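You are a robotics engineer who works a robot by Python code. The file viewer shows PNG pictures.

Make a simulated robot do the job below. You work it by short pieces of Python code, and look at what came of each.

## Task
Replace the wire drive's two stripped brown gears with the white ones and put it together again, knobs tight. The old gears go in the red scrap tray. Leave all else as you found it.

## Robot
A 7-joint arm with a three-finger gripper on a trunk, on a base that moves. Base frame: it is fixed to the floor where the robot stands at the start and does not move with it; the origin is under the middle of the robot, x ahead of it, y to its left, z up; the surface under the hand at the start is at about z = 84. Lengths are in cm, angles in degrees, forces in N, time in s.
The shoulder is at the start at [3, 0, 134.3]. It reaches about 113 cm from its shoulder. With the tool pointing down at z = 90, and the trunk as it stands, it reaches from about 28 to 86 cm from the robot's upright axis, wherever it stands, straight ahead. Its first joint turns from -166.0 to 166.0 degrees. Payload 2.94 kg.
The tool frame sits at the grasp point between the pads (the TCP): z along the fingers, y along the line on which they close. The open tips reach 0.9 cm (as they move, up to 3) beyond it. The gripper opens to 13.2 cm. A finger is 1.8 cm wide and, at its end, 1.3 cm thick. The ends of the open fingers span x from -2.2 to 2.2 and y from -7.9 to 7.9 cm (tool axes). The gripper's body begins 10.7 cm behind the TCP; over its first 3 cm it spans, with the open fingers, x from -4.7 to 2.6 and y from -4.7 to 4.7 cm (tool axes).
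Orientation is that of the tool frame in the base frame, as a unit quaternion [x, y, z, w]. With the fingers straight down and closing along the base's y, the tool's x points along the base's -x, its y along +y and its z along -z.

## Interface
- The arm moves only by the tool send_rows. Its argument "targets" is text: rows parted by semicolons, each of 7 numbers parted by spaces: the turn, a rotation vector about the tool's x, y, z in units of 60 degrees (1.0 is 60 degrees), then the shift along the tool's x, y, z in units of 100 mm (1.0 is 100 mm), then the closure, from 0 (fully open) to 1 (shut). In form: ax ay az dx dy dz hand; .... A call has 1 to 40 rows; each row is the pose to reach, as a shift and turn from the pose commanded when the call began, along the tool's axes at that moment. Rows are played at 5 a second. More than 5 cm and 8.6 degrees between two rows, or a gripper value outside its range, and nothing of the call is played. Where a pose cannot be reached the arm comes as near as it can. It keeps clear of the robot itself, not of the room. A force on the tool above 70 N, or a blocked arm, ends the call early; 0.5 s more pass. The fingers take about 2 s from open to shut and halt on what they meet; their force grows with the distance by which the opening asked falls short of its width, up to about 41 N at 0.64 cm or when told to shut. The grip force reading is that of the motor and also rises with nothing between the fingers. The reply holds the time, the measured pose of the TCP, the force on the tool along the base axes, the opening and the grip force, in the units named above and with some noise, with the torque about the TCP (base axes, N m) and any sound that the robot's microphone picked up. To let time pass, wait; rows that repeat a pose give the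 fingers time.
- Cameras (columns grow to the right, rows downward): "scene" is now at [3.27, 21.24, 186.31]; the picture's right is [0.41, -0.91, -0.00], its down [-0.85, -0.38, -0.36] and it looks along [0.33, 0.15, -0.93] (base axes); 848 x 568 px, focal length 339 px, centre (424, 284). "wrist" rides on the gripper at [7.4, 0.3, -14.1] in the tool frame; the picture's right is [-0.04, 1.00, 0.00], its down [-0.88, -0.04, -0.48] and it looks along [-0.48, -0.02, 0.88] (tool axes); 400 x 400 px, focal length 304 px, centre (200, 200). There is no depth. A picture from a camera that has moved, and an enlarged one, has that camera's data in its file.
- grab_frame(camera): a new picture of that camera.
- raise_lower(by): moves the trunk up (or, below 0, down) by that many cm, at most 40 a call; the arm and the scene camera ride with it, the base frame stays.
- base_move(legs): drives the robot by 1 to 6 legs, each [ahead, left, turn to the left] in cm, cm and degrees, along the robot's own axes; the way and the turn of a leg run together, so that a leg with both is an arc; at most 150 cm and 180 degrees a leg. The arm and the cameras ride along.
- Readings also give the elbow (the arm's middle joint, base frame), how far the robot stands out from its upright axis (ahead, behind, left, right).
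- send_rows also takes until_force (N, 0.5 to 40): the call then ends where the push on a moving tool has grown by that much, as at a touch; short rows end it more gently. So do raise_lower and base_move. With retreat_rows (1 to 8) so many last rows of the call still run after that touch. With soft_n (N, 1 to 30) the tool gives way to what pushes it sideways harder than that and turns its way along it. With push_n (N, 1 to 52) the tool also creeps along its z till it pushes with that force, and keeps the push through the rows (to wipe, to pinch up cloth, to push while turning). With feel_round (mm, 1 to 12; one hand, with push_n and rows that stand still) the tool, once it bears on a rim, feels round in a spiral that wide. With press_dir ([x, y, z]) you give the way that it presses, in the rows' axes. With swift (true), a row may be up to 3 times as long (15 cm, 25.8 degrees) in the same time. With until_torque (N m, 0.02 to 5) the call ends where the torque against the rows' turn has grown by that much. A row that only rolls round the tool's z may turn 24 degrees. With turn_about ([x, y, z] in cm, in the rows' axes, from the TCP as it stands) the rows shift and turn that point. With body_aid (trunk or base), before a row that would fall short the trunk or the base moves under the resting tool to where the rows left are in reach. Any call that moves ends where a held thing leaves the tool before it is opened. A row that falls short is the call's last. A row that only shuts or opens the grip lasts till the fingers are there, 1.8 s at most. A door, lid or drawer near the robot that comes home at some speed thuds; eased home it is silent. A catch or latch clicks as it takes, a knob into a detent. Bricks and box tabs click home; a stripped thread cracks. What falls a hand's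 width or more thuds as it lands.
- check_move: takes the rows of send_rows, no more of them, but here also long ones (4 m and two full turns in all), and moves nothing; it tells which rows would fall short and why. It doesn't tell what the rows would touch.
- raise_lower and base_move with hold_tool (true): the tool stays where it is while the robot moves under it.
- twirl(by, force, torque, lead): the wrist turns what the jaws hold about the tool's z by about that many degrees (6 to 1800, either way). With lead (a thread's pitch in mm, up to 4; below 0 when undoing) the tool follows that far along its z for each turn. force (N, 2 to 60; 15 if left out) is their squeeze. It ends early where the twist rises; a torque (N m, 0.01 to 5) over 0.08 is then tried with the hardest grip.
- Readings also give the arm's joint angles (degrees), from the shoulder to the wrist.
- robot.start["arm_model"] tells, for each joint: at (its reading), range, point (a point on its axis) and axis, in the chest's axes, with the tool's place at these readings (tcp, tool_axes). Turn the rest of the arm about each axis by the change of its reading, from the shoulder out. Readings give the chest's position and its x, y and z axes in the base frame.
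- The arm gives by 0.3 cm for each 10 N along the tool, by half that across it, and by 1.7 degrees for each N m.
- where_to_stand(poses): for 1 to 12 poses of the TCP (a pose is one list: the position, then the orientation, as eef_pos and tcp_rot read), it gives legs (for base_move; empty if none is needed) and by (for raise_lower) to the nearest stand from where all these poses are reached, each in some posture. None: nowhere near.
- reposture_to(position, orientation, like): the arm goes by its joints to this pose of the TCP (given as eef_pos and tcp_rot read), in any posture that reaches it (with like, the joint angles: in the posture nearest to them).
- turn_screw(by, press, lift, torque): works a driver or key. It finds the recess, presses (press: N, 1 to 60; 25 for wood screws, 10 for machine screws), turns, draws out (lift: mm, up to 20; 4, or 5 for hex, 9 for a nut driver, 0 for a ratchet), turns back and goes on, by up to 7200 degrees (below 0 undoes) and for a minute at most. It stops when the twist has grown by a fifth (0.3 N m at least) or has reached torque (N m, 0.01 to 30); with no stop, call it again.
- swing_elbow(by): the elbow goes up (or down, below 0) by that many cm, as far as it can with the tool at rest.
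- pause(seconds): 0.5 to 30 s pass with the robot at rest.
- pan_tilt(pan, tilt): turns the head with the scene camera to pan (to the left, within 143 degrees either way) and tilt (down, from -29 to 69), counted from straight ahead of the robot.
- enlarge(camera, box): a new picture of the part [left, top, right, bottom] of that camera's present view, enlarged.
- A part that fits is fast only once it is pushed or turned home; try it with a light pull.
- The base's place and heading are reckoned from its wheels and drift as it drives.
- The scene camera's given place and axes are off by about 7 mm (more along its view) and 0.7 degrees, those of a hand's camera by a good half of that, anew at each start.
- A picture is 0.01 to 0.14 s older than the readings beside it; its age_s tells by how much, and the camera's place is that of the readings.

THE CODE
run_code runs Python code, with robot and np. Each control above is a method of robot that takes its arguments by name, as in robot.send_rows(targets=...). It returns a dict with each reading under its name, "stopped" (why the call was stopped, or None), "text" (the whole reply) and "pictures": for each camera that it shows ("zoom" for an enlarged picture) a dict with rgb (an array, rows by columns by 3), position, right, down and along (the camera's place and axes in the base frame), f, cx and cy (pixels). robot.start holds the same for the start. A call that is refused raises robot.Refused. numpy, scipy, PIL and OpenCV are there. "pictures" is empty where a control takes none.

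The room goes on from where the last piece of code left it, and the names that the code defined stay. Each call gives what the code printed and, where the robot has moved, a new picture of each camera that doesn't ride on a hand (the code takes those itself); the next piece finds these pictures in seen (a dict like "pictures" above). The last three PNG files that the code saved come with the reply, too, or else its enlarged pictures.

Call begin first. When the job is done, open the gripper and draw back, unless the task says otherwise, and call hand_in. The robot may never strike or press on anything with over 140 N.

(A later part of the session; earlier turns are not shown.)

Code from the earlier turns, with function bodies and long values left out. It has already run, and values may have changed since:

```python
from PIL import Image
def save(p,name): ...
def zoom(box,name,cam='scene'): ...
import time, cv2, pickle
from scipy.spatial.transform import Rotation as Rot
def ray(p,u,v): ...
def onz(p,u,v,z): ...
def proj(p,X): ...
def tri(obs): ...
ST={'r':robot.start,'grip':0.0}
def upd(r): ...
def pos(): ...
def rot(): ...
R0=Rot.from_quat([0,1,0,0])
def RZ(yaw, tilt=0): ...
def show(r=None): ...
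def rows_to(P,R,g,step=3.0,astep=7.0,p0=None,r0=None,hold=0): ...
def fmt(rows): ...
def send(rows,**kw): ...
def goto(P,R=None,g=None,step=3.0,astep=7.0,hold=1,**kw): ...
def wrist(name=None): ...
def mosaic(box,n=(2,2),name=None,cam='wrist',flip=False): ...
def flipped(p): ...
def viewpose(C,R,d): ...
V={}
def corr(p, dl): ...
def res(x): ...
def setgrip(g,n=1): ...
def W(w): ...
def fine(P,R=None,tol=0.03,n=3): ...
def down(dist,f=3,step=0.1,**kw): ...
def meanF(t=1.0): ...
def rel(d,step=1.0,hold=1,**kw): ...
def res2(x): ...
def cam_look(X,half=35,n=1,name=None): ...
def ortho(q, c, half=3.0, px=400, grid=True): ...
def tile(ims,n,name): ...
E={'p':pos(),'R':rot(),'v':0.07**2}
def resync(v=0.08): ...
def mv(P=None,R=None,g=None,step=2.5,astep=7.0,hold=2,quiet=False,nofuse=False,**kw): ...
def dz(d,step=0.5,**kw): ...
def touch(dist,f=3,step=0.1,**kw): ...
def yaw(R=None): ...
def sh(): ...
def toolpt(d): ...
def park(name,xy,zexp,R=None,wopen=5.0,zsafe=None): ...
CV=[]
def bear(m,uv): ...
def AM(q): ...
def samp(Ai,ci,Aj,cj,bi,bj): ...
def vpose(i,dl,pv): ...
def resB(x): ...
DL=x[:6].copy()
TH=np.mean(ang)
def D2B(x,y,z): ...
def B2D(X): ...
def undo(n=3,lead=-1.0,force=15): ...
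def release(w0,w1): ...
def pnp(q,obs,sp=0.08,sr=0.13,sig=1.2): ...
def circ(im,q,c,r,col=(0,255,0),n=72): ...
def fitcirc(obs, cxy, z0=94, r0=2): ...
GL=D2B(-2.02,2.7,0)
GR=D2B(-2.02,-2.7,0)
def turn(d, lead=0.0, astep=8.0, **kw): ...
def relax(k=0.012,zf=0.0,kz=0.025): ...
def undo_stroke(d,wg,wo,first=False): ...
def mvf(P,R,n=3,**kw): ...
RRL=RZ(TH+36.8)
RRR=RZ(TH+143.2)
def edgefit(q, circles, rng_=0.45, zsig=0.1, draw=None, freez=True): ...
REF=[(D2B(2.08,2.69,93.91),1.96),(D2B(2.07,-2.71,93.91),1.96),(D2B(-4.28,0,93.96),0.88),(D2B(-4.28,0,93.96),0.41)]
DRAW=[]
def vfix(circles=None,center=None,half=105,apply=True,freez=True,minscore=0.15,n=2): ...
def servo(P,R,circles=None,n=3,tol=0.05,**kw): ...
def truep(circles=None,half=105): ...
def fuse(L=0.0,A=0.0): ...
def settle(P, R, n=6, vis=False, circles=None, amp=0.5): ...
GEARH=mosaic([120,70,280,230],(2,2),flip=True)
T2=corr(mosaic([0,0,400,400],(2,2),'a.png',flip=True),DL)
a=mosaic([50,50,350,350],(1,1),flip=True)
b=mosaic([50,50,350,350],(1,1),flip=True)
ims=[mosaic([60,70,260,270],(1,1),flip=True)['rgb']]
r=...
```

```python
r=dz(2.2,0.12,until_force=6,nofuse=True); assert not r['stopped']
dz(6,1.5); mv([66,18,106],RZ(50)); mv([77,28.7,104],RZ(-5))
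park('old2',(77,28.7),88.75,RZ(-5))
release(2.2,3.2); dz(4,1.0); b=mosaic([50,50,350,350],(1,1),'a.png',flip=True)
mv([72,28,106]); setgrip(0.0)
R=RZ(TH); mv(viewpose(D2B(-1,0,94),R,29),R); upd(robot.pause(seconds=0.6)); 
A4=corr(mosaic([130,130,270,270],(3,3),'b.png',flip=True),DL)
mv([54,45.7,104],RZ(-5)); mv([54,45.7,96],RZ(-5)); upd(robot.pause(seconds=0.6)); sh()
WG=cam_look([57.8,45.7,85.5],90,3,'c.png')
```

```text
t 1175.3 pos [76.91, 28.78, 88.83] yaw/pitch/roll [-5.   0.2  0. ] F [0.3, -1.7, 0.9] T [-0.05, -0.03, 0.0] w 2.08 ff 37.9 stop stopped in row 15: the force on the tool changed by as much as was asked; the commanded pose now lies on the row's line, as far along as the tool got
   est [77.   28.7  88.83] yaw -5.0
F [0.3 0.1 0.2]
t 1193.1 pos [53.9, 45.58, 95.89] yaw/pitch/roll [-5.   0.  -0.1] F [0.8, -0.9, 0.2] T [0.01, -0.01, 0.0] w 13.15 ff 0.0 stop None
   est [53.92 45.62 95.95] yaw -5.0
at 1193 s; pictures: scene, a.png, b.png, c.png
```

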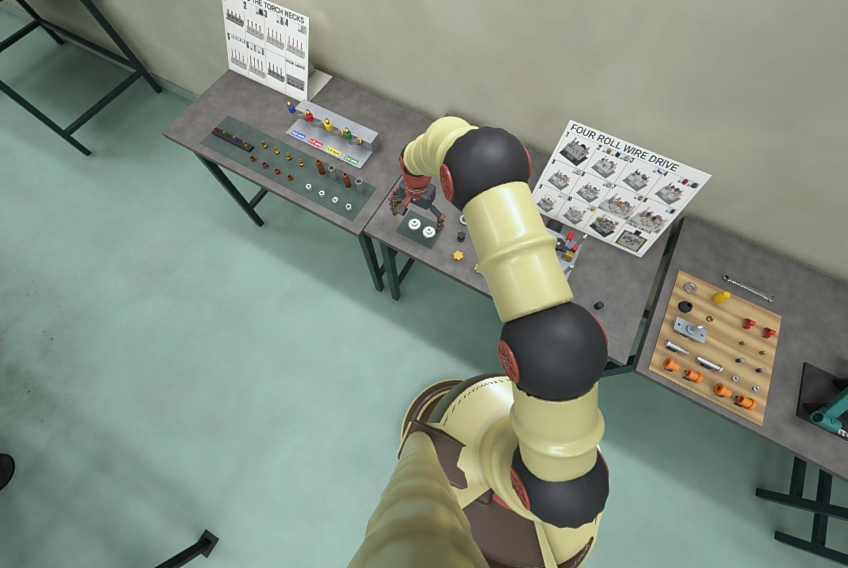

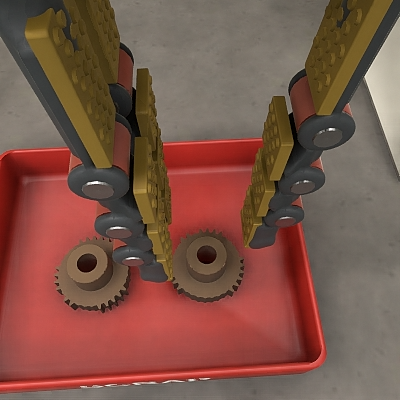

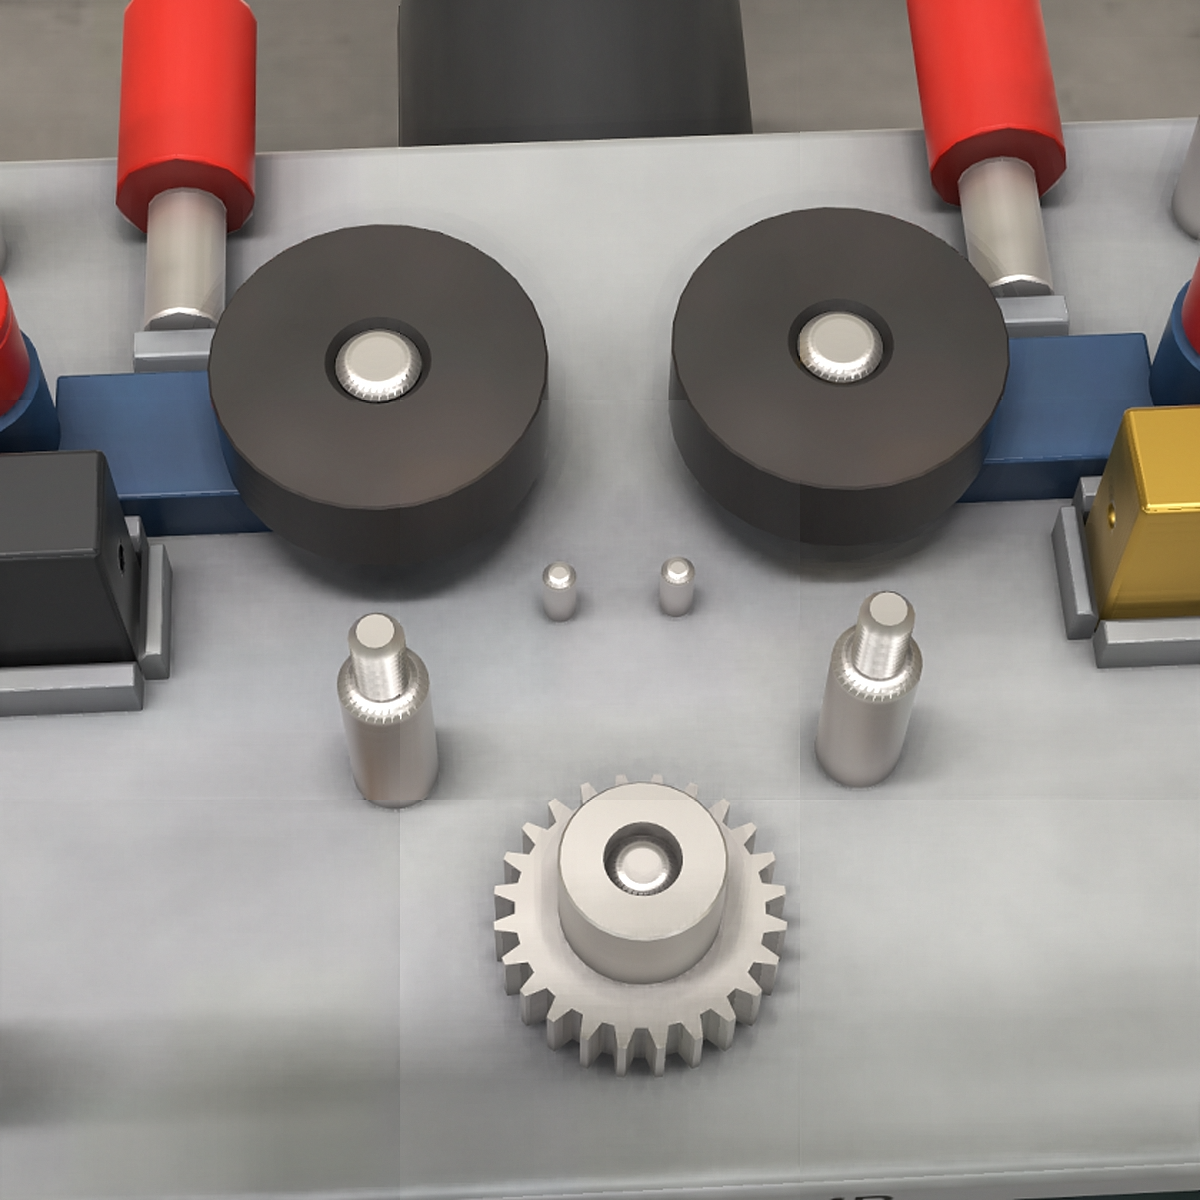

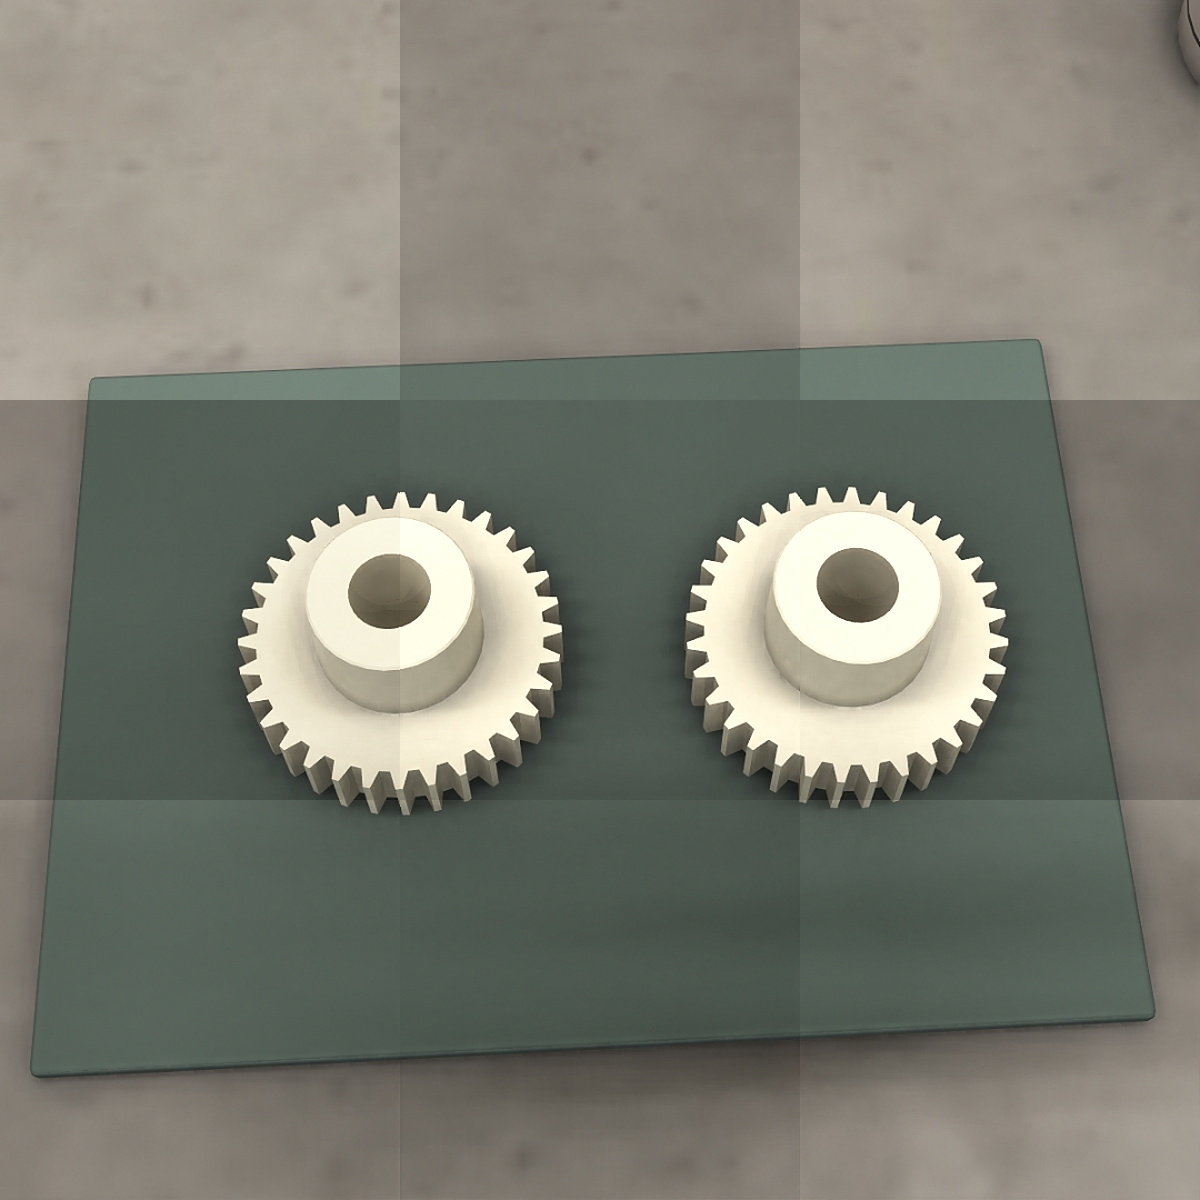

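```python
def shiftcam(q,d):
    q2=dict(q); q2['position']=q['position']-d; q2['tcp']=q['tcp']-d; return q2
def polar(q,c,rs,n=720):
    a=np.linspace(0,2*np.pi,n,endpoint=False); g=cv2.cvtColor(q['rgb'],cv2.COLOR_RGB2GRAY).astype(np.float32)
    A=np.c_[q['right'],q['down'],q['along']]
    X=np.array(c)+np.stack([np.outer(rs,np.cos(a)),np.outer(rs,np.sin(a)),np.zeros((len(rs),n))],-1)
    d=(X-q['position'])@A; uv=(d[...,:2]/d[...,2:]*q['f']+[q['cx']-.5,q['cy']-.5]).astype(np.float32)
    return a,cv2.remap(g,uv[...,0],uv[...,1],cv2.INTER_LINEAR)
def phase(q,c,r,N,win=None):
    a,I=polar(q,c,np.linspace(r-0.03,r+0.03,3)); s=I.mean(0); s=s-cv2.blur(np.r_[s,s,s][None],(int(720/N),1))[0,720:1440]
    w=np.ones(720) if win is None else (np.abs((np.degrees(a)-win[0]+180)%360-180)<win[1])
    z=np.sum(w*s*np.exp(1j*N*a))/w.sum(); return np.degrees(np.angle(z))/N,abs(z)
d,s=edgefit(A4,REF); A4p=shiftcam(A4,d); print(d,s)
PIN=D2B(-4.28,0,92.65)
for z in (92.5,92.6,92.7): print(z,[(N,np.round(phase(A4p,[*PIN[:2],z],1.47,N),1)) for N in (22,24,25,26)])
# white gears
WGc=[]
for uv in ((390,591),(858,585)):
    best=None
    for z in np.arange(86.2,86.9,0.1):
        X=onz(WG,*uv,z); d,s=edgefit(WG,[(X,1.05),(X,0.51)],0.15,freez=False)
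        if best is None or s>best[0]: best=(s,X+d)
    print(best)
for uv in ((390,591),(858,585)):
    X=onz(WG,*uv,86.45); d,s=edgefit(WG,[(X,1.05),(X,0.51)],0.15,freez=False); X=X+d; WGc.append(X)
    print(X,[(N,np.round(phase(WG,X-[0,0,1.25],2.02,N),1)) for N in (32,33,34,35,36)])
tile([ortho(A4p,PIN,2.5,500),ortho(WG,WGc[0]-[0,0,1.25],2.5,500),ortho(WG,WGc[1]-[0,0,1.25],2.5,500)],3,'a.png')
```

```text
[-0.07  0.24  0.1 ] 0.631720522078524
92.5 [(22, array([-7.6,  4.7])), (24, array([-0.7, 18.4])), (25, array([1. , 5.1])), (26, array([5.5, 4.6]))]
92.6 [(22, array([-7.5,  6.8])), (24, array([-0.4, 21.1])), (25, array([4.6, 6.2])), (26, array([6.1, 4.5]))]
92.7 [(22, array([-7.6,  6.7])), (24, array([-0.3, 18.4])), (25, array([ 5.7, 12.5])), (26, array([-5.4,  2.3]))]
(np.float64(0.5940300360805145), array([57.76, 48.36, 86.6 ]))
(np.float64(0.6035927093260559), array([57.05, 42.52, 86.6 ]))
[57.83 48.37 86.45] [(32, array([-5.3, 34.8])), (33, array([ 0.7, 17.9])), (34, array([-4. ,  3.3])), (35, array([4.8, 0.3])), (36, array([0.3, 0.6]))]
[57.12 42.49 86.45] [(32, array([-1.4, 36.1])), (33, array([ 3.4, 18.7])), (34, array([-2.8,  3.4])), (35, array([-2.3,  0.3])), (36, array([0.8, 0.8]))]
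at 1193 s; pictures: a.png
```

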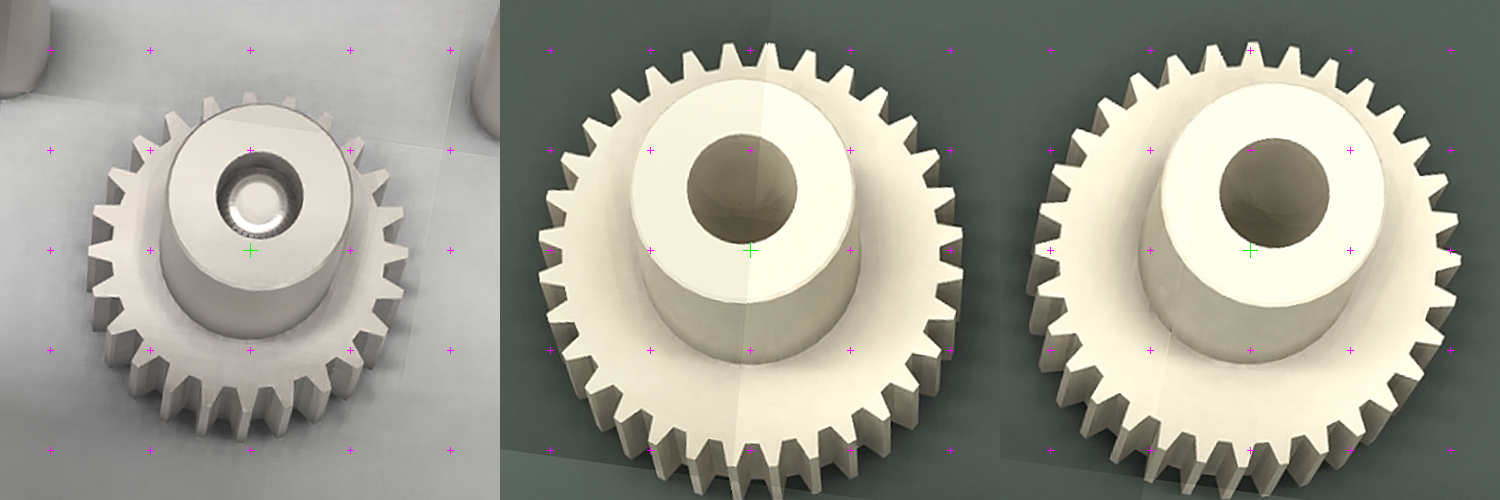

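```python
def hover_fit(X,radii,R,h,n=2,half=45,rng_=0.45):
    # hover over a round part and fit its centre, in the frame of my pose estimate
    X=np.array(X,float); out=[]
    mv([X[0],X[1],X[2]+h],R)
    for i in range(n*2):
        mv(E['p']+[0,0,0.5 if i%2==0 else -0.5],nofuse=True,hold=1)
        q=cam_look(X,half,1); DRAW.clear(); d,s=edgefit(q,[(X+[0,0,dzz],r) for r,dzz in radii],rng_,draw=DRAW,freez=False)
        out.append(np.r_[X+d-pos()+E['p'],s,pos()-E['p']])
    out=np.array(out); print('fit',out.mean(0),'sd',out[:,:2].std(0)); Y=X.copy(); Y[:2]=out[:,:2].mean(0); return Y
def toolcam(m):
    # camera of a picture in a frame fixed to the tool: upright, origin at the TCP, turned as at yaw 0
    q=corr(m,DL); T=(R0*m['R'].inv()); q2=dict(q)
    q2['position']=T.apply(q['position']-m['tcp'])
    for k in ('right','down','along'): q2[k]=T.apply(q[k])
    return q2
def inhand(m,radii,rng_=0.3):
    q=toolcam(m); DRAW.clear(); d,s=edgefit(q,[(np.array([0,0,z]),r) for r,z in radii],rng_,draw=DRAW,freez=False); return d,s
for r1,r2 in ((1.05,0.51),(1.08,0.52),(1.1,0.53)): print('old gear in hand',r1,inhand(GEARH,[(r1,-2.03),(r2,-2.03)]))
setgrip(W(3.2),2)
Rp=RZ(1.6)
Y=hover_fit([57.12,42.49,86.4],[(1.07,0),(0.52,0)],Rp,4.6); ims=[DRAW[0]]
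r=mv([Y[0],Y[1]-0.03,88.45],Rp,step=0.15,until_force=3,nofuse=True); sh()
setgrip(W(2.4),2); setgrip(W(1.8),3); setgrip(1.0,2); print(meanF(0.5)); sh()
m0=mosaic([120,70,280,230],(2,2),flip=True)
dz(3,0.3); m=mosaic([120,70,280,230],(2,2),flip=True); print(inhand(m,[(1.07,-2.03),(0.52,-2.03)])); Image.fromarray(DRAW[0]).save('a.png')
```

```text
old gear in hand 1.05 (array([-0.03, -0.06,  0.  ]), np.float64(0.4847267857551366))
old gear in hand 1.08 (array([-0.  , -0.03,  0.  ]), np.float64(0.3484529582751344))
old gear in hand 1.1 (array([ 0.02, -0.06,  0.  ]), np.float64(0.2948969481384246))
fit [57.11 42.51 86.43  0.46  0.03 -0.01 -0.03] sd [0.06 0.06]
t 1203.1 pos [57.06, 42.42, 88.32] yaw/pitch/roll [1.6 0.  0.1] F [-0.9, -0.2, -0.2] T [-0.01, 0.03, 0.0] w 3.25 ff 0.1 stop None
   est [57.11 42.48 88.45] yaw 1.6
(array([-0.6, -0.5,  0.7]), array([0.02, 0.02, 0.03]))
t 1207.2 pos [57.1, 42.53, 88.38] yaw/pitch/roll [ 1.5  0.2 -0.2] F [-0.6, -0.5, 0.7] T [0.02, 0.02, 0.03] w 2.12 ff 39.3 stop None
   est [57.11 42.48 88.45] yaw 1.6
(array([-0.2 , -0.04,  0.  ]), np.float64(0.4697725630781932))
at 1210 s; pictures: scene, a.png
```

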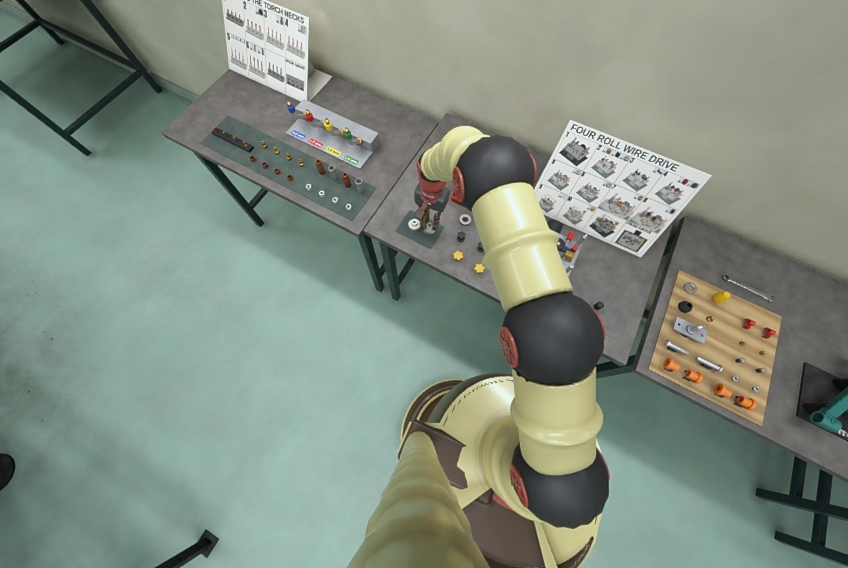

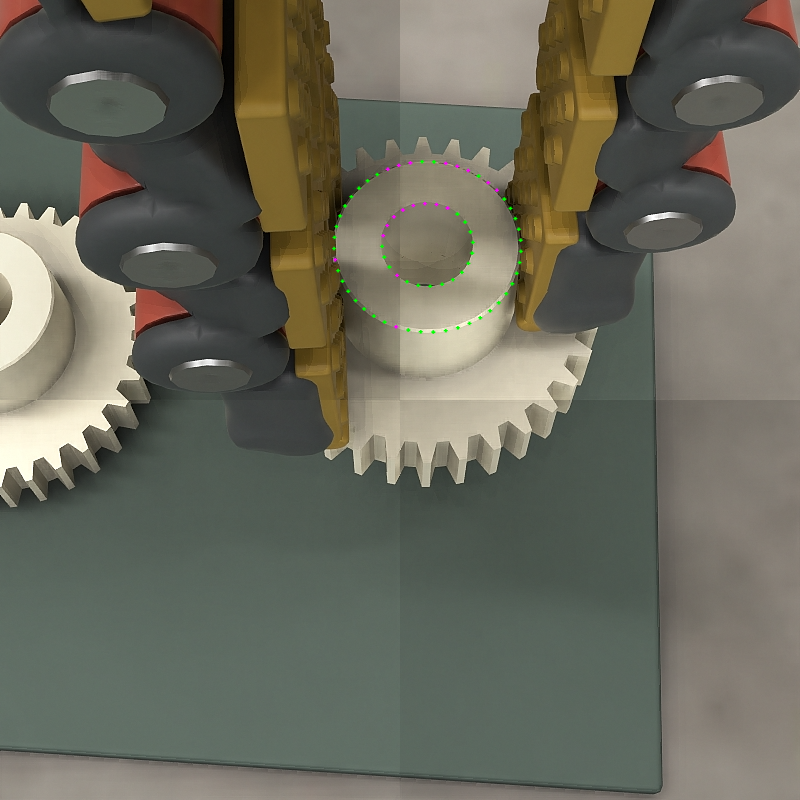

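```python
print(inhand(m0,[(1.07,-2.03),(0.52,-2.03)]))
def regrip(off,wo,wg,zback):
    # off: in-hand offset in the yaw-0 tool frame
    mv([E['p'][0],E['p'][1],zback+0.5],nofuse=True); touch(1.2,2.5,0.06); print('contact',pos())
    setgrip(W(wg+0.4),2); setgrip(W(wo),2)
    d=Rot.from_euler('z',yaw(),degrees=True).apply([off[0],off[1],0]); mv(np.r_[(E['p']+d)[:2],zback],nofuse=True)
def close(w):
    setgrip(W(w+0.35),2); setgrip(W(w-0.25),3); setgrip(1.0,2)
def center_open(radii,n=5,tol=0.06,target=(0,0)):
    # with open fingers round a part: step the hand until the part lies on the tool's axis
    for i in range(n):
        m=mosaic([120,70,280,230],(2,2),flip=True); d,s=inhand(m,radii,0.4); e=d[:2]-target; print('  open offset',d,'%.2f'%s)
        if abs(e[0])<tol and abs(e[1])<0.15: return True
        mv(E['p']+0.6*Rot.from_euler('z',yaw(),degrees=True).apply([e[0],e[1],0]),nofuse=True)
    return False
regrip([-0.12,0],2.9,2.05,88.45)
GRAD=[(1.07,-2.03),(0.52,-2.03)]
center_open(GRAD,target=(-0.02,-0.03)); close(2.05); sh()
dz(3,0.3); m=mosaic([120,70,280,230],(2,2),flip=True); d,s=inhand(m,GRAD); print(d,s); Image.fromarray(DRAW[0]).save('a.png')
q=toolcam(m); print('phase',phase(q,d+[0,0,-3.28],2.02,32,(180,30)),phase(q,d+[0,0,-3.28],2.02,32,(0,20)))
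```

```text
(array([ 0.1, -0.3,  0. ]), np.float64(0.4527221160017739))
contact [57.15 42.67 88.29]
  open offset [ 0.24 -0.03  0.  ] 0.45
  open offset [0.04 0.01 0.  ] 0.50
  open offset [0.04 0.02 0.  ] 0.52
  open offset [-0.05 -0.12  0.  ] 0.51
t 1221.5 pos [57.24, 42.55, 88.62] yaw/pitch/roll [ 1.5  0.1 -0.2] F [-0.5, 0.1, 0.4] T [0.0, 0.03, 0.0] w 2.08 ff 38.6 stop None
   est [57.27 42.55 88.45] yaw 1.6
[-0.03 -0.19  0.  ] 0.48351185150603193
phase (np.float64(-3.0381103790041433), np.float64(18.902917670715016)) (np.float64(-1.9549052164639975), np.float64(10.33513449984812))
at 1224 s; pictures: scene, a.png
```

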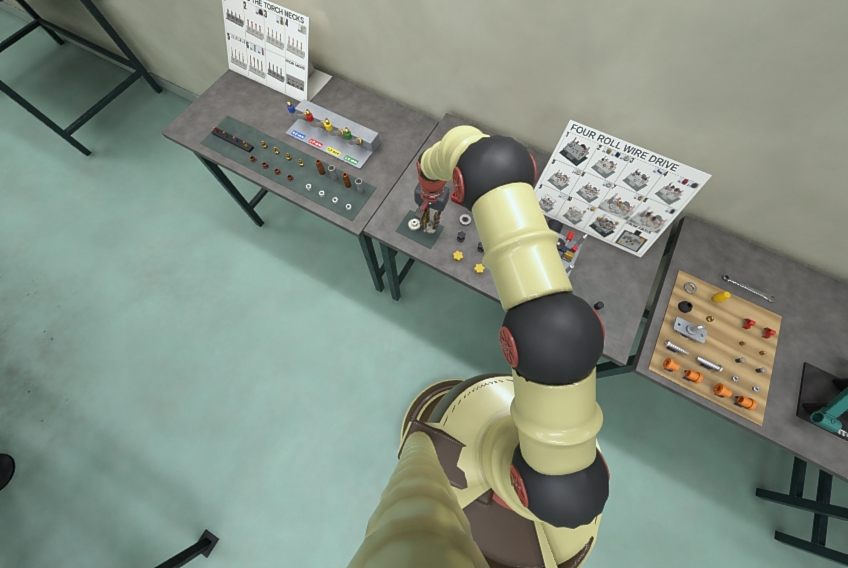

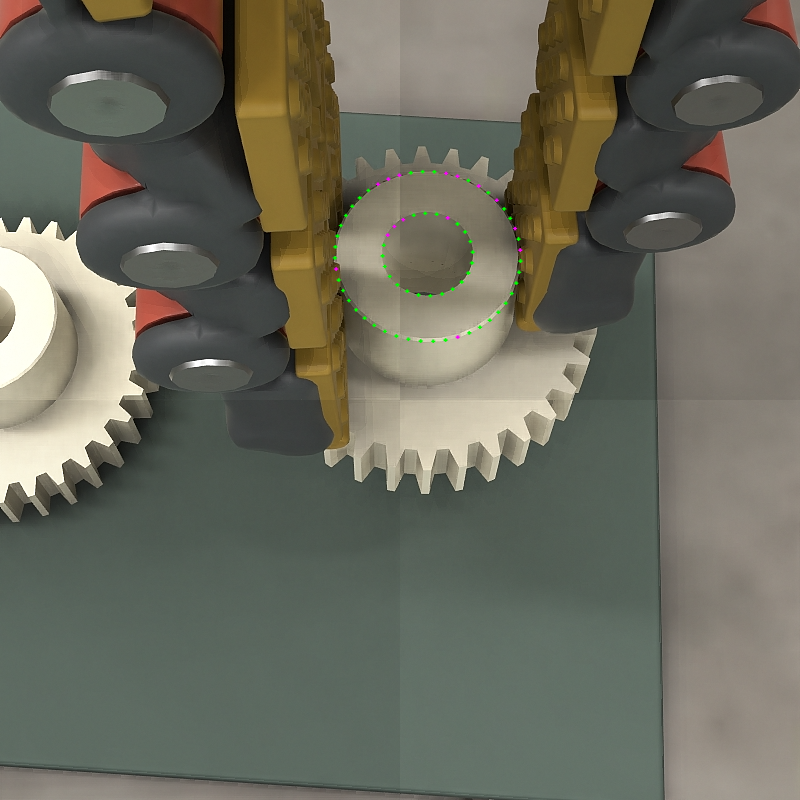

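```python
r=robot.enlarge(camera='wrist',box=[120,70,280,230]); print(r.keys())
Ts=[]
for m_ in CV+[V[k] for k in (0,60,120,-60,-120)]:
    A=AM(m_); Ts.append(np.r_[m_['R'].inv().apply(m_['position']-m_['tcp']),Rot.from_matrix(m_['R'].inv().as_matrix()@A).as_rotvec()])
Ts=np.array(Ts); print(np.median(Ts,0),Ts.std(0))
CT=np.median(Ts[:,:3],0); CR=Rot.from_rotvec(Ts[:,3:]).mean()
def picpose(m):
    Rr=Rot.from_matrix(AM(m))*CR.inv(); return m['position']-Rr.apply(CT),Rr
_mosaic=mosaic
def mosaic(box,n=(2,2),name=None,cam='wrist',flip=True):
    m=_mosaic(box,n,name,cam,True); m['tcp'],m['R']=picpose(m); return m
for nm,m_ in (('old',GEARH),('m0',m0),('m',m)):
    t_=m_['tcp'].copy(); m_['tcp'],m_['R']=picpose(m_); print(nm,m_['tcp']-t_,inhand(m_,GRAD))
for i in range(3):
    r=dz(0.4 if i%2==0 else -0.4,nofuse=True); p1=pos(); ps=[]
    for j in range(3):
        ps.append(picpose(flipped(wrist()))[0]-E['p']); 
    upd(robot.pause(seconds=0.5)); p2=pos(); upd(robot.pause(seconds=0.5))
    print(p1-E['p'],ps,p2-E['p'],pos()-E['p'])
Image.fromarray(DRAW[0]).save('a.png')
```

```text
dict_keys(['stopped', 'text', '2.50 times; it has an f, cx and cy of its own', 'pictures'])
[  7.36   0.31 -14.08   0.39  -0.38  -1.49] [0.13 0.12 0.08 0.   0.   0.  ]
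old [-0.05 -0.15  0.06] (array([0.08, 0.06, 0.  ]), np.float64(0.39373002843587396))
m0 [ 0.14 -0.32 -0.  ] (array([-0.03,  0.02,  0.  ]), np.float64(0.45492789873523787))
m [ 0.06 -0.2   0.12] (array([-0.13,  0.02,  0.  ]), np.float64(0.46470782292311685))
[-0.02  0.04  0.18] [array([ 0.03, -0.18,  0.1 ]), array([ 0.03, -0.18,  0.1 ]), array([ 0.03, -0.18,  0.1 ])] [-0.01  0.04  0.17] [-0.01  0.04  0.16]
[0.01 0.02 0.13] [array([-0.04, -0.11,  0.14]), array([-0.04, -0.11,  0.14]), array([-0.04, -0.11,  0.14])] [0.02 0.03 0.13] [0.02 0.03 0.13]
[-0.07 -0.08  0.09] [array([ 0.12, -0.11,  0.15]), array([ 0.12, -0.11,  0.15]), array([ 0.12, -0.11,  0.15])] [-0.07 -0.07  0.06] [-0.07 -0.07  0.06]
at 1230 s; pictures: scene, a.png
```

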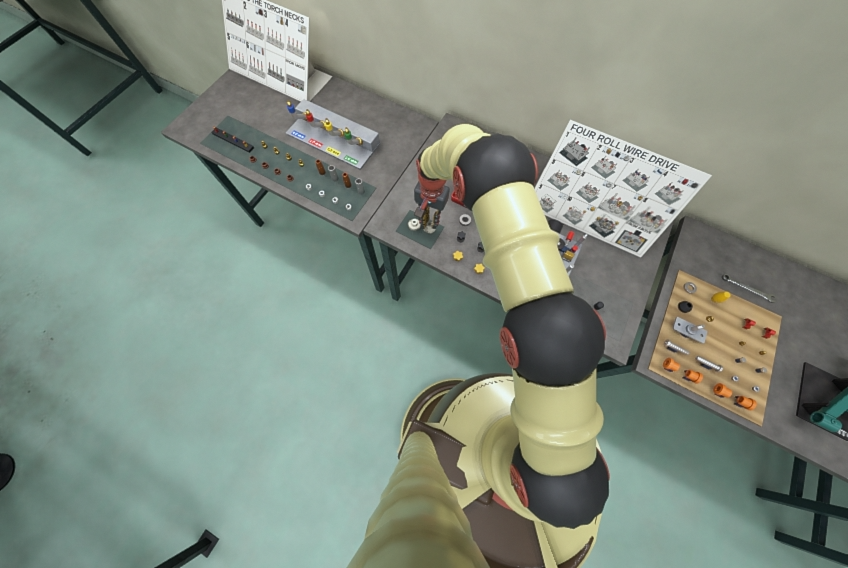

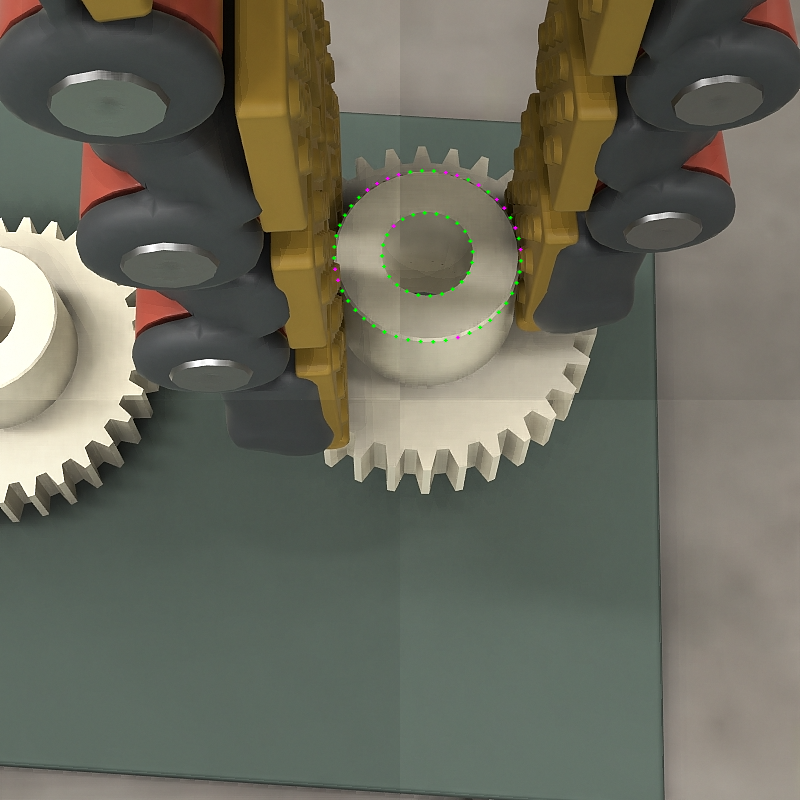

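```python
CT=np.array([7.38,0.30,-14.09])
def truep(circles=None,half=105):
    circles=REF if circles is None else circles
    q=cam_look(np.mean([c for c,r in circles],0),half,2); DRAW.clear(); d,s=edgefit(q,circles,0.4,draw=DRAW); return q['tcp_raw']-d,s
def cam_look(X,half=35,n=1,name=None):
    p=flipped(wrist()); q=corr(p,DL); u,v=proj(q,X); u=400-u; v=400-v
    u=float(np.clip(u,half,400-half)); v=float(np.clip(v,half,400-half))
    m=mosaic([u-half,v-half,u+half,v+half],(n,n),name); m['tcp_raw']=m['tcp'].copy()
    return corr(m,DL)
mG=mosaic([120,70,280,230],(2,2))
for z in (-2.0,-2.1,-2.2): print(z,inhand(mG,[(1.07,z),(0.52,z)]))
mv([57.2,42.5,106]); mv([*GL[:2],106],RRL); mv([*GL[:2],101],RRL)
log=[]
for i in range(3):
    for d,stp in ((-0.4,0.1),(-0.4,0.4),(0.8,0.4)):
        dz(d,stp,nofuse=True); tp,s=truep(); log.append(np.r_[d,tp-E['p'],pos()-tp,s])
log=np.array(log); print(log); print(log[:,1:7].mean(0),log[:,1:7].std(0)); Image.fromarray(DRAW[0]).save('a.png')
```

```text
-2.0 (array([-0.16,  0.01,  0.  ]), np.float64(0.49164994650754884))
-2.1 (array([-0.12,  0.01,  0.  ]), np.float64(0.5125572276179565))
-2.2 (array([-0.08, -0.  ,  0.  ]), np.float64(0.505590681054516))
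[[-0.4   0.15  0.02 -0.04 -0.07  0.18 -0.07  0.5 ]
 [-0.4   0.2  -0.07  0.07 -0.01  0.11 -0.07  0.49]
 [ 0.8   0.13  0.03 -0.04  0.08  0.1   0.06  0.49]
 [-0.4   0.16 -0.06 -0.01  0.13  0.06 -0.08  0.49]
 [-0.4   0.14 -0.07 -0.01 -0.05  0.09 -0.06  0.5 ]
 [ 0.8   0.11 -0.    0.02  0.08  0.04 -0.08  0.49]
 [-0.4   0.18 -0.03 -0.03  0.02  0.22  0.04  0.5 ]
 [-0.4   0.19 -0.   -0.01  0.01  0.14  0.04  0.49]
 [ 0.8   0.22  0.01  0.01 -0.06  0.13  0.01  0.48]]
[ 0.16 -0.02 -0.    0.01  0.12 -0.02] [0.03 0.04 0.03 0.07 0.05 0.06]
at 1246 s; pictures: scene, a.png
```

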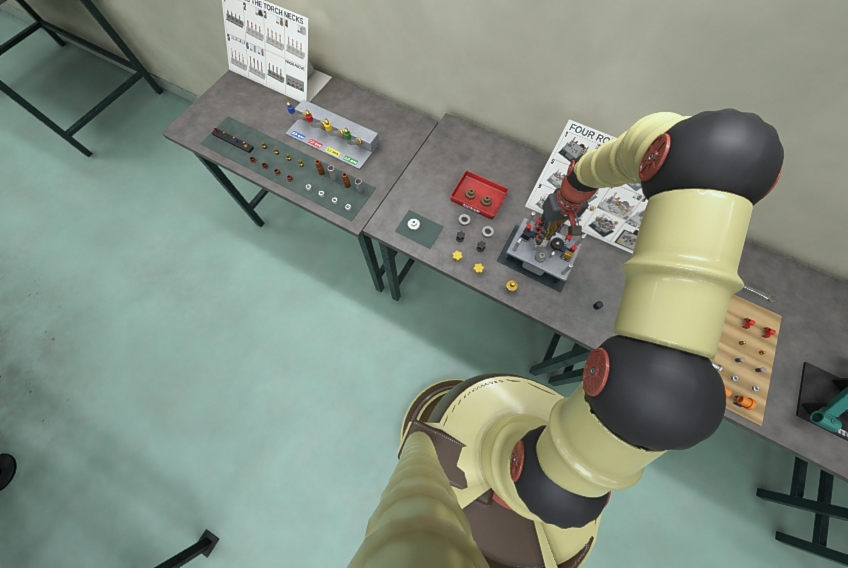

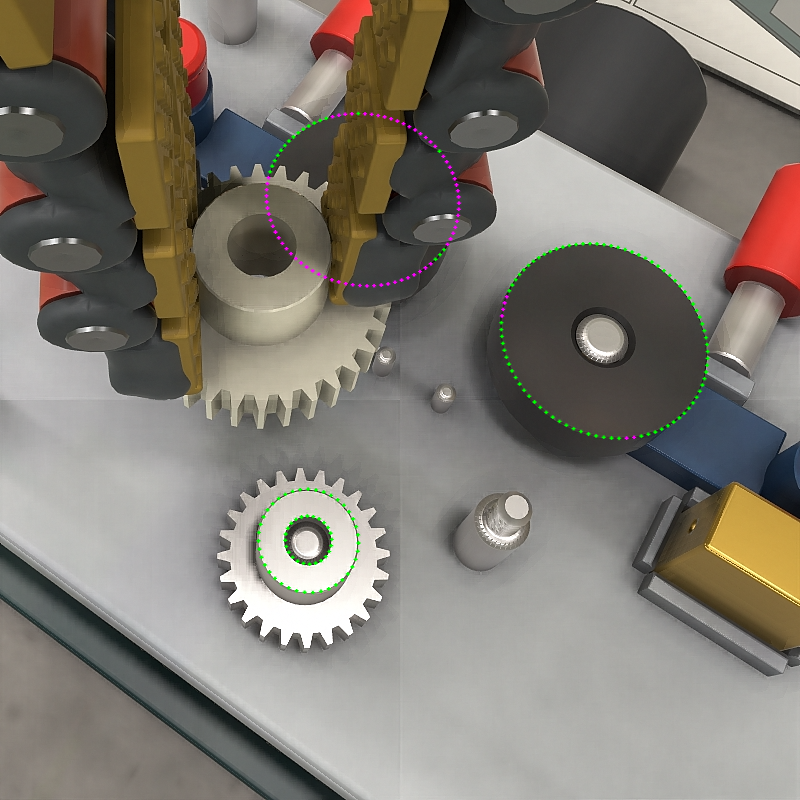

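```python
print(B2D(onz(A4p,375,629,95.02)),B2D(onz(A4p,888,607,95.02)),B2D(onz(A4p,560,573,92.43)),B2D(onz(A4p,677,569,92.43)))
def align(P,R,circles=None,n=4,tol=0.035,half=105):
    P=np.array(P,float); mv(P,R)
    for i in range(n):
        tp,s=truep(circles,half); e=tp-P; print('  align err',e,'score %.2f'%s)
        assert s>0.2 and np.linalg.norm(e)<0.7
        E['p']=E['p']+(1.0 if i==0 else 0.7)*(tp-E['p']); E['v']=0.03**2
        if np.linalg.norm(e[:2])<tol and i>0: return True
        mv(P+[0,0,0.3],R,nofuse=True,hold=1); mv(P,R,nofuse=True)
    return False
def tgt(C,off,R,z): return np.r_[C[:2]-Rot.from_euler('z',yaw(R),degrees=True).apply([off[0],off[1],0])[:2],z]
def lower(z,f=5,step=0.06,seg=0.6,verbose=True):
    while E['p'][2]>z+1e-3:
        r=mv(np.r_[E['p'][:2],max(z,E['p'][2]-seg)],step=step,hold=2,until_force=f,nofuse=True,quiet=True)
        if verbose: print('  z %.2f'%E['p'][2],'meas',pos(),'F',r['force'],'T',r['torque'],'STOP' if r['stopped'] else '', [l for l in r['text'].split('\n') if 'sound' in l or 'heard' in l])
        if r['stopped']: return False
    return True
mG=mosaic([120,70,280,230],(2,2)); off,s=inhand(mG,[(1.07,-2.13),(0.52,-2.13)]); q=toolcam(mG)
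ph=phase(q,off+[0,0,-3.38],2.02,32,(180,30)),phase(q,off+[0,0,-3.38],2.02,32,(0,20)); print(off,s,ph)
yw=32+((6.46-ph[0][0]-32+5.625)%11.25-5.625); print(yw); Rg=RZ(yw)
align(tgt(GL,off,Rg,99.9),Rg)
ok=lower(97.3); mosaic([100,70,280,250],(2,2),'a.png');
```

```text
[-1.97  2.7  95.02] [-1.99 -2.7  95.02] [ 0.01  0.68 92.43] [-0.   -0.69 92.43]
[-0.1 -0.   0. ] 0.5616376166134259 ((np.float64(-3.1876133493559924), np.float64(19.310247081593992)), (np.float64(-2.225425819950814), np.float64(19.59576866859897)))
32.14761334935599
  align err [ 0.18 -0.06  0.02] score 0.49
  align err [ 0.06  0.07 -0.05] score 0.50
  align err [ 0.03  0.03 -0.04] score 0.49
  align err [-0.05 -0.06 -0.04] score 0.50
  z 99.30 meas [62.14  8.37 99.38] F [0.4, -0.8, -0.3] T [0.0, 0.0, -0.03]  []
  z 98.70 meas [62.13  8.3  98.84] F [0.0, -0.4, -0.5] T [-0.01, 0.03, 0.01]  []
  z 98.10 meas [61.99  8.33 98.15] F [-0.1, -0.5, -0.5] T [0.01, -0.03, 0.0]  []
  z 97.50 meas [62.18  8.39 97.69] F [1.4, 1.2, 0.7] T [0.07, -0.05, -0.01]  []
  z 97.30 meas [62.21  8.36 97.33] F [1.5, 2.8, 1.5] T [0.09, -0.03, -0.01]  []
at 1265 s; pictures: scene, a.png
```

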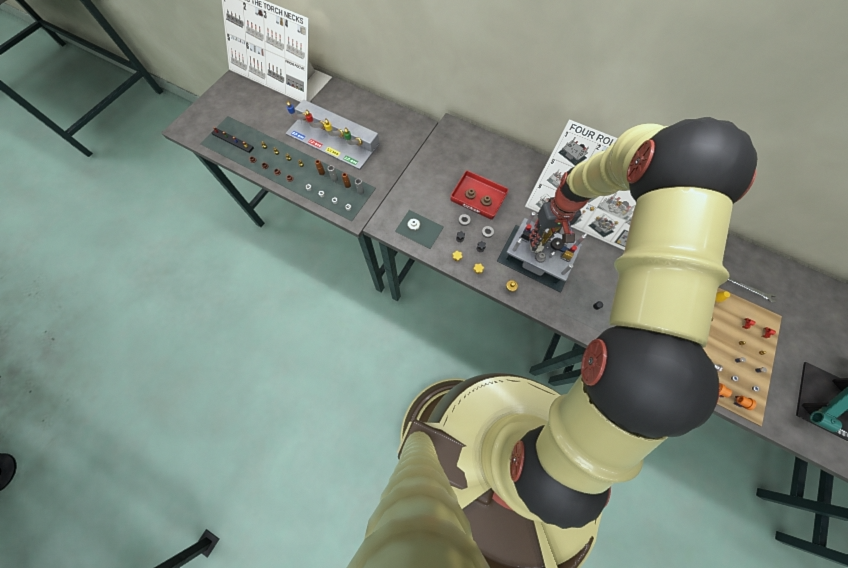

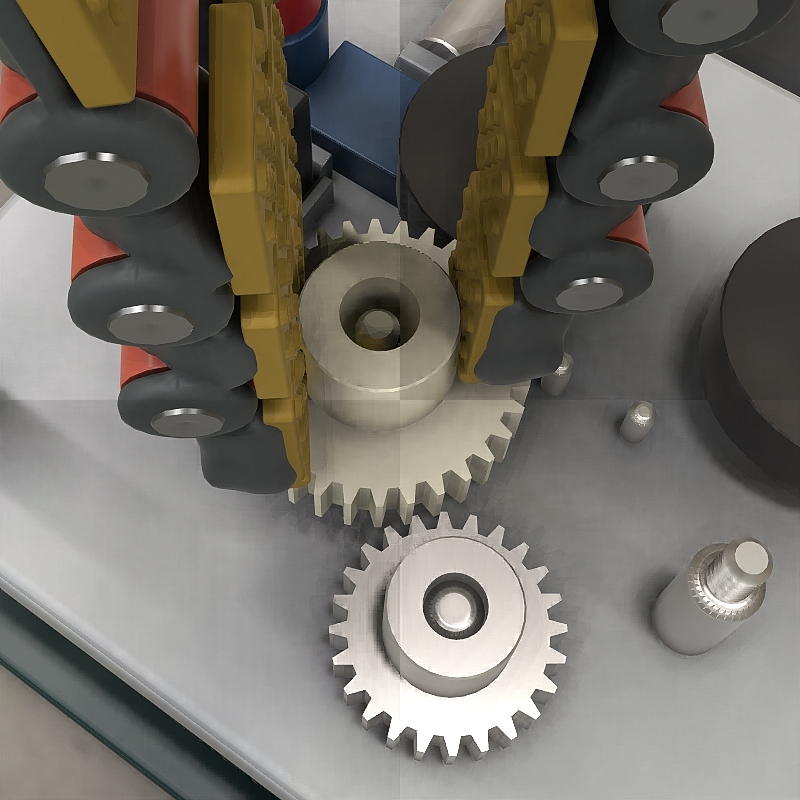

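```python
mv(E['p']+[0.02,0.04,0],nofuse=True)
ok=lower(95.7,f=5,step=0.05,seg=0.4); print(meanF()); tp,s=truep(); print(tp,s)
mosaic([130,90,260,220],(2,2),'a.png');
```

```text
z 96.90 meas [62.13  8.39 97.02] F [0.3, -1.0, 0.5] T [0.0, -0.08, 0.02]  []
  z 96.50 meas [62.13  8.39 96.66] F [1.6, -2.1, -0.7] T [-0.06, -0.03, 0.03]  []
  z 96.10 meas [62.26  8.3  96.23] F [3.4, -2.3, 0.4] T [-0.07, -0.08, 0.03]  []
  z 95.70 meas [62.1   8.43 95.87] F [3.0, -0.3, 1.2] T [-0.06, -0.06, 0.02]  []
(array([ 3.5, -0.8,  0.5]), array([-0.02, -0.08,  0.  ]))
[62.15  8.24 95.84] 0.49390793580211895
at 1276 s; pictures: scene, a.png
```

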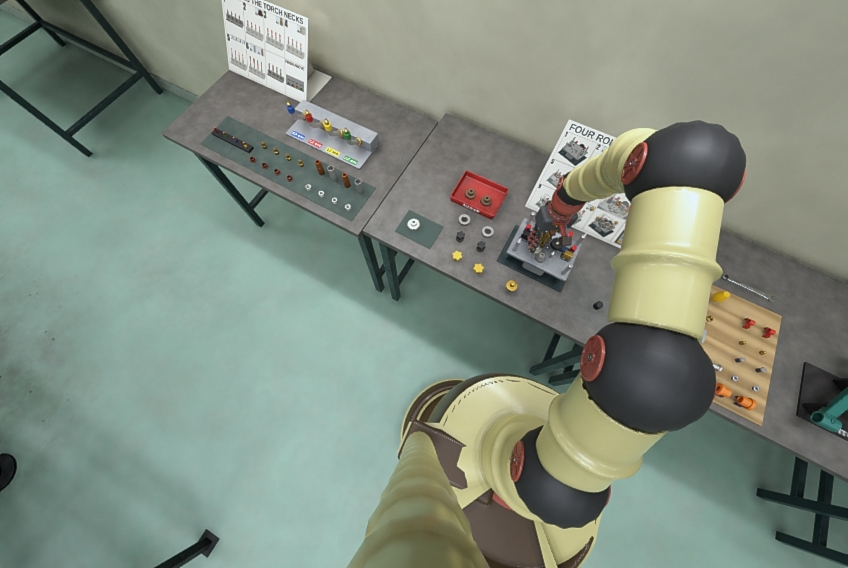

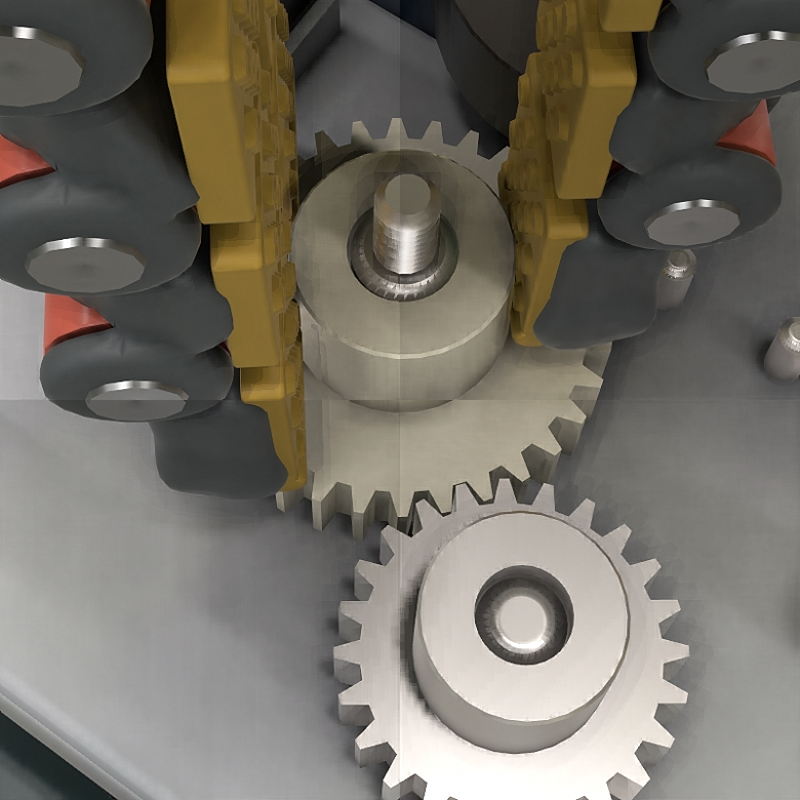

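```python
mv(E['p']+[0.04,0,0],nofuse=True)
ok=lower(95.2,f=4,step=0.03,seg=0.25); print(meanF()); tp,s=truep(); print(tp,s)
a=mosaic([130,90,260,220],(2,2))
if not ok:
    release(2.3,3.0); b=mosaic([130,90,260,220],(2,2)); dz(3.5,0.3); tile([a['rgb'],b['rgb']],2,'a.png')
    dz(6,1.5)
```

```text
z 95.70 meas [62.12  8.44 95.82] F [0.7, -2.5, 0.6] T [-0.07, -0.02, 0.03] STOP []
(array([ 2.1, -0.5, -0.7]), array([-0.07, -0.09,  0.  ]))
[62.18  8.24 95.8 ] 0.49614304169737794
at 1286 s; pictures: scene, a.png
```

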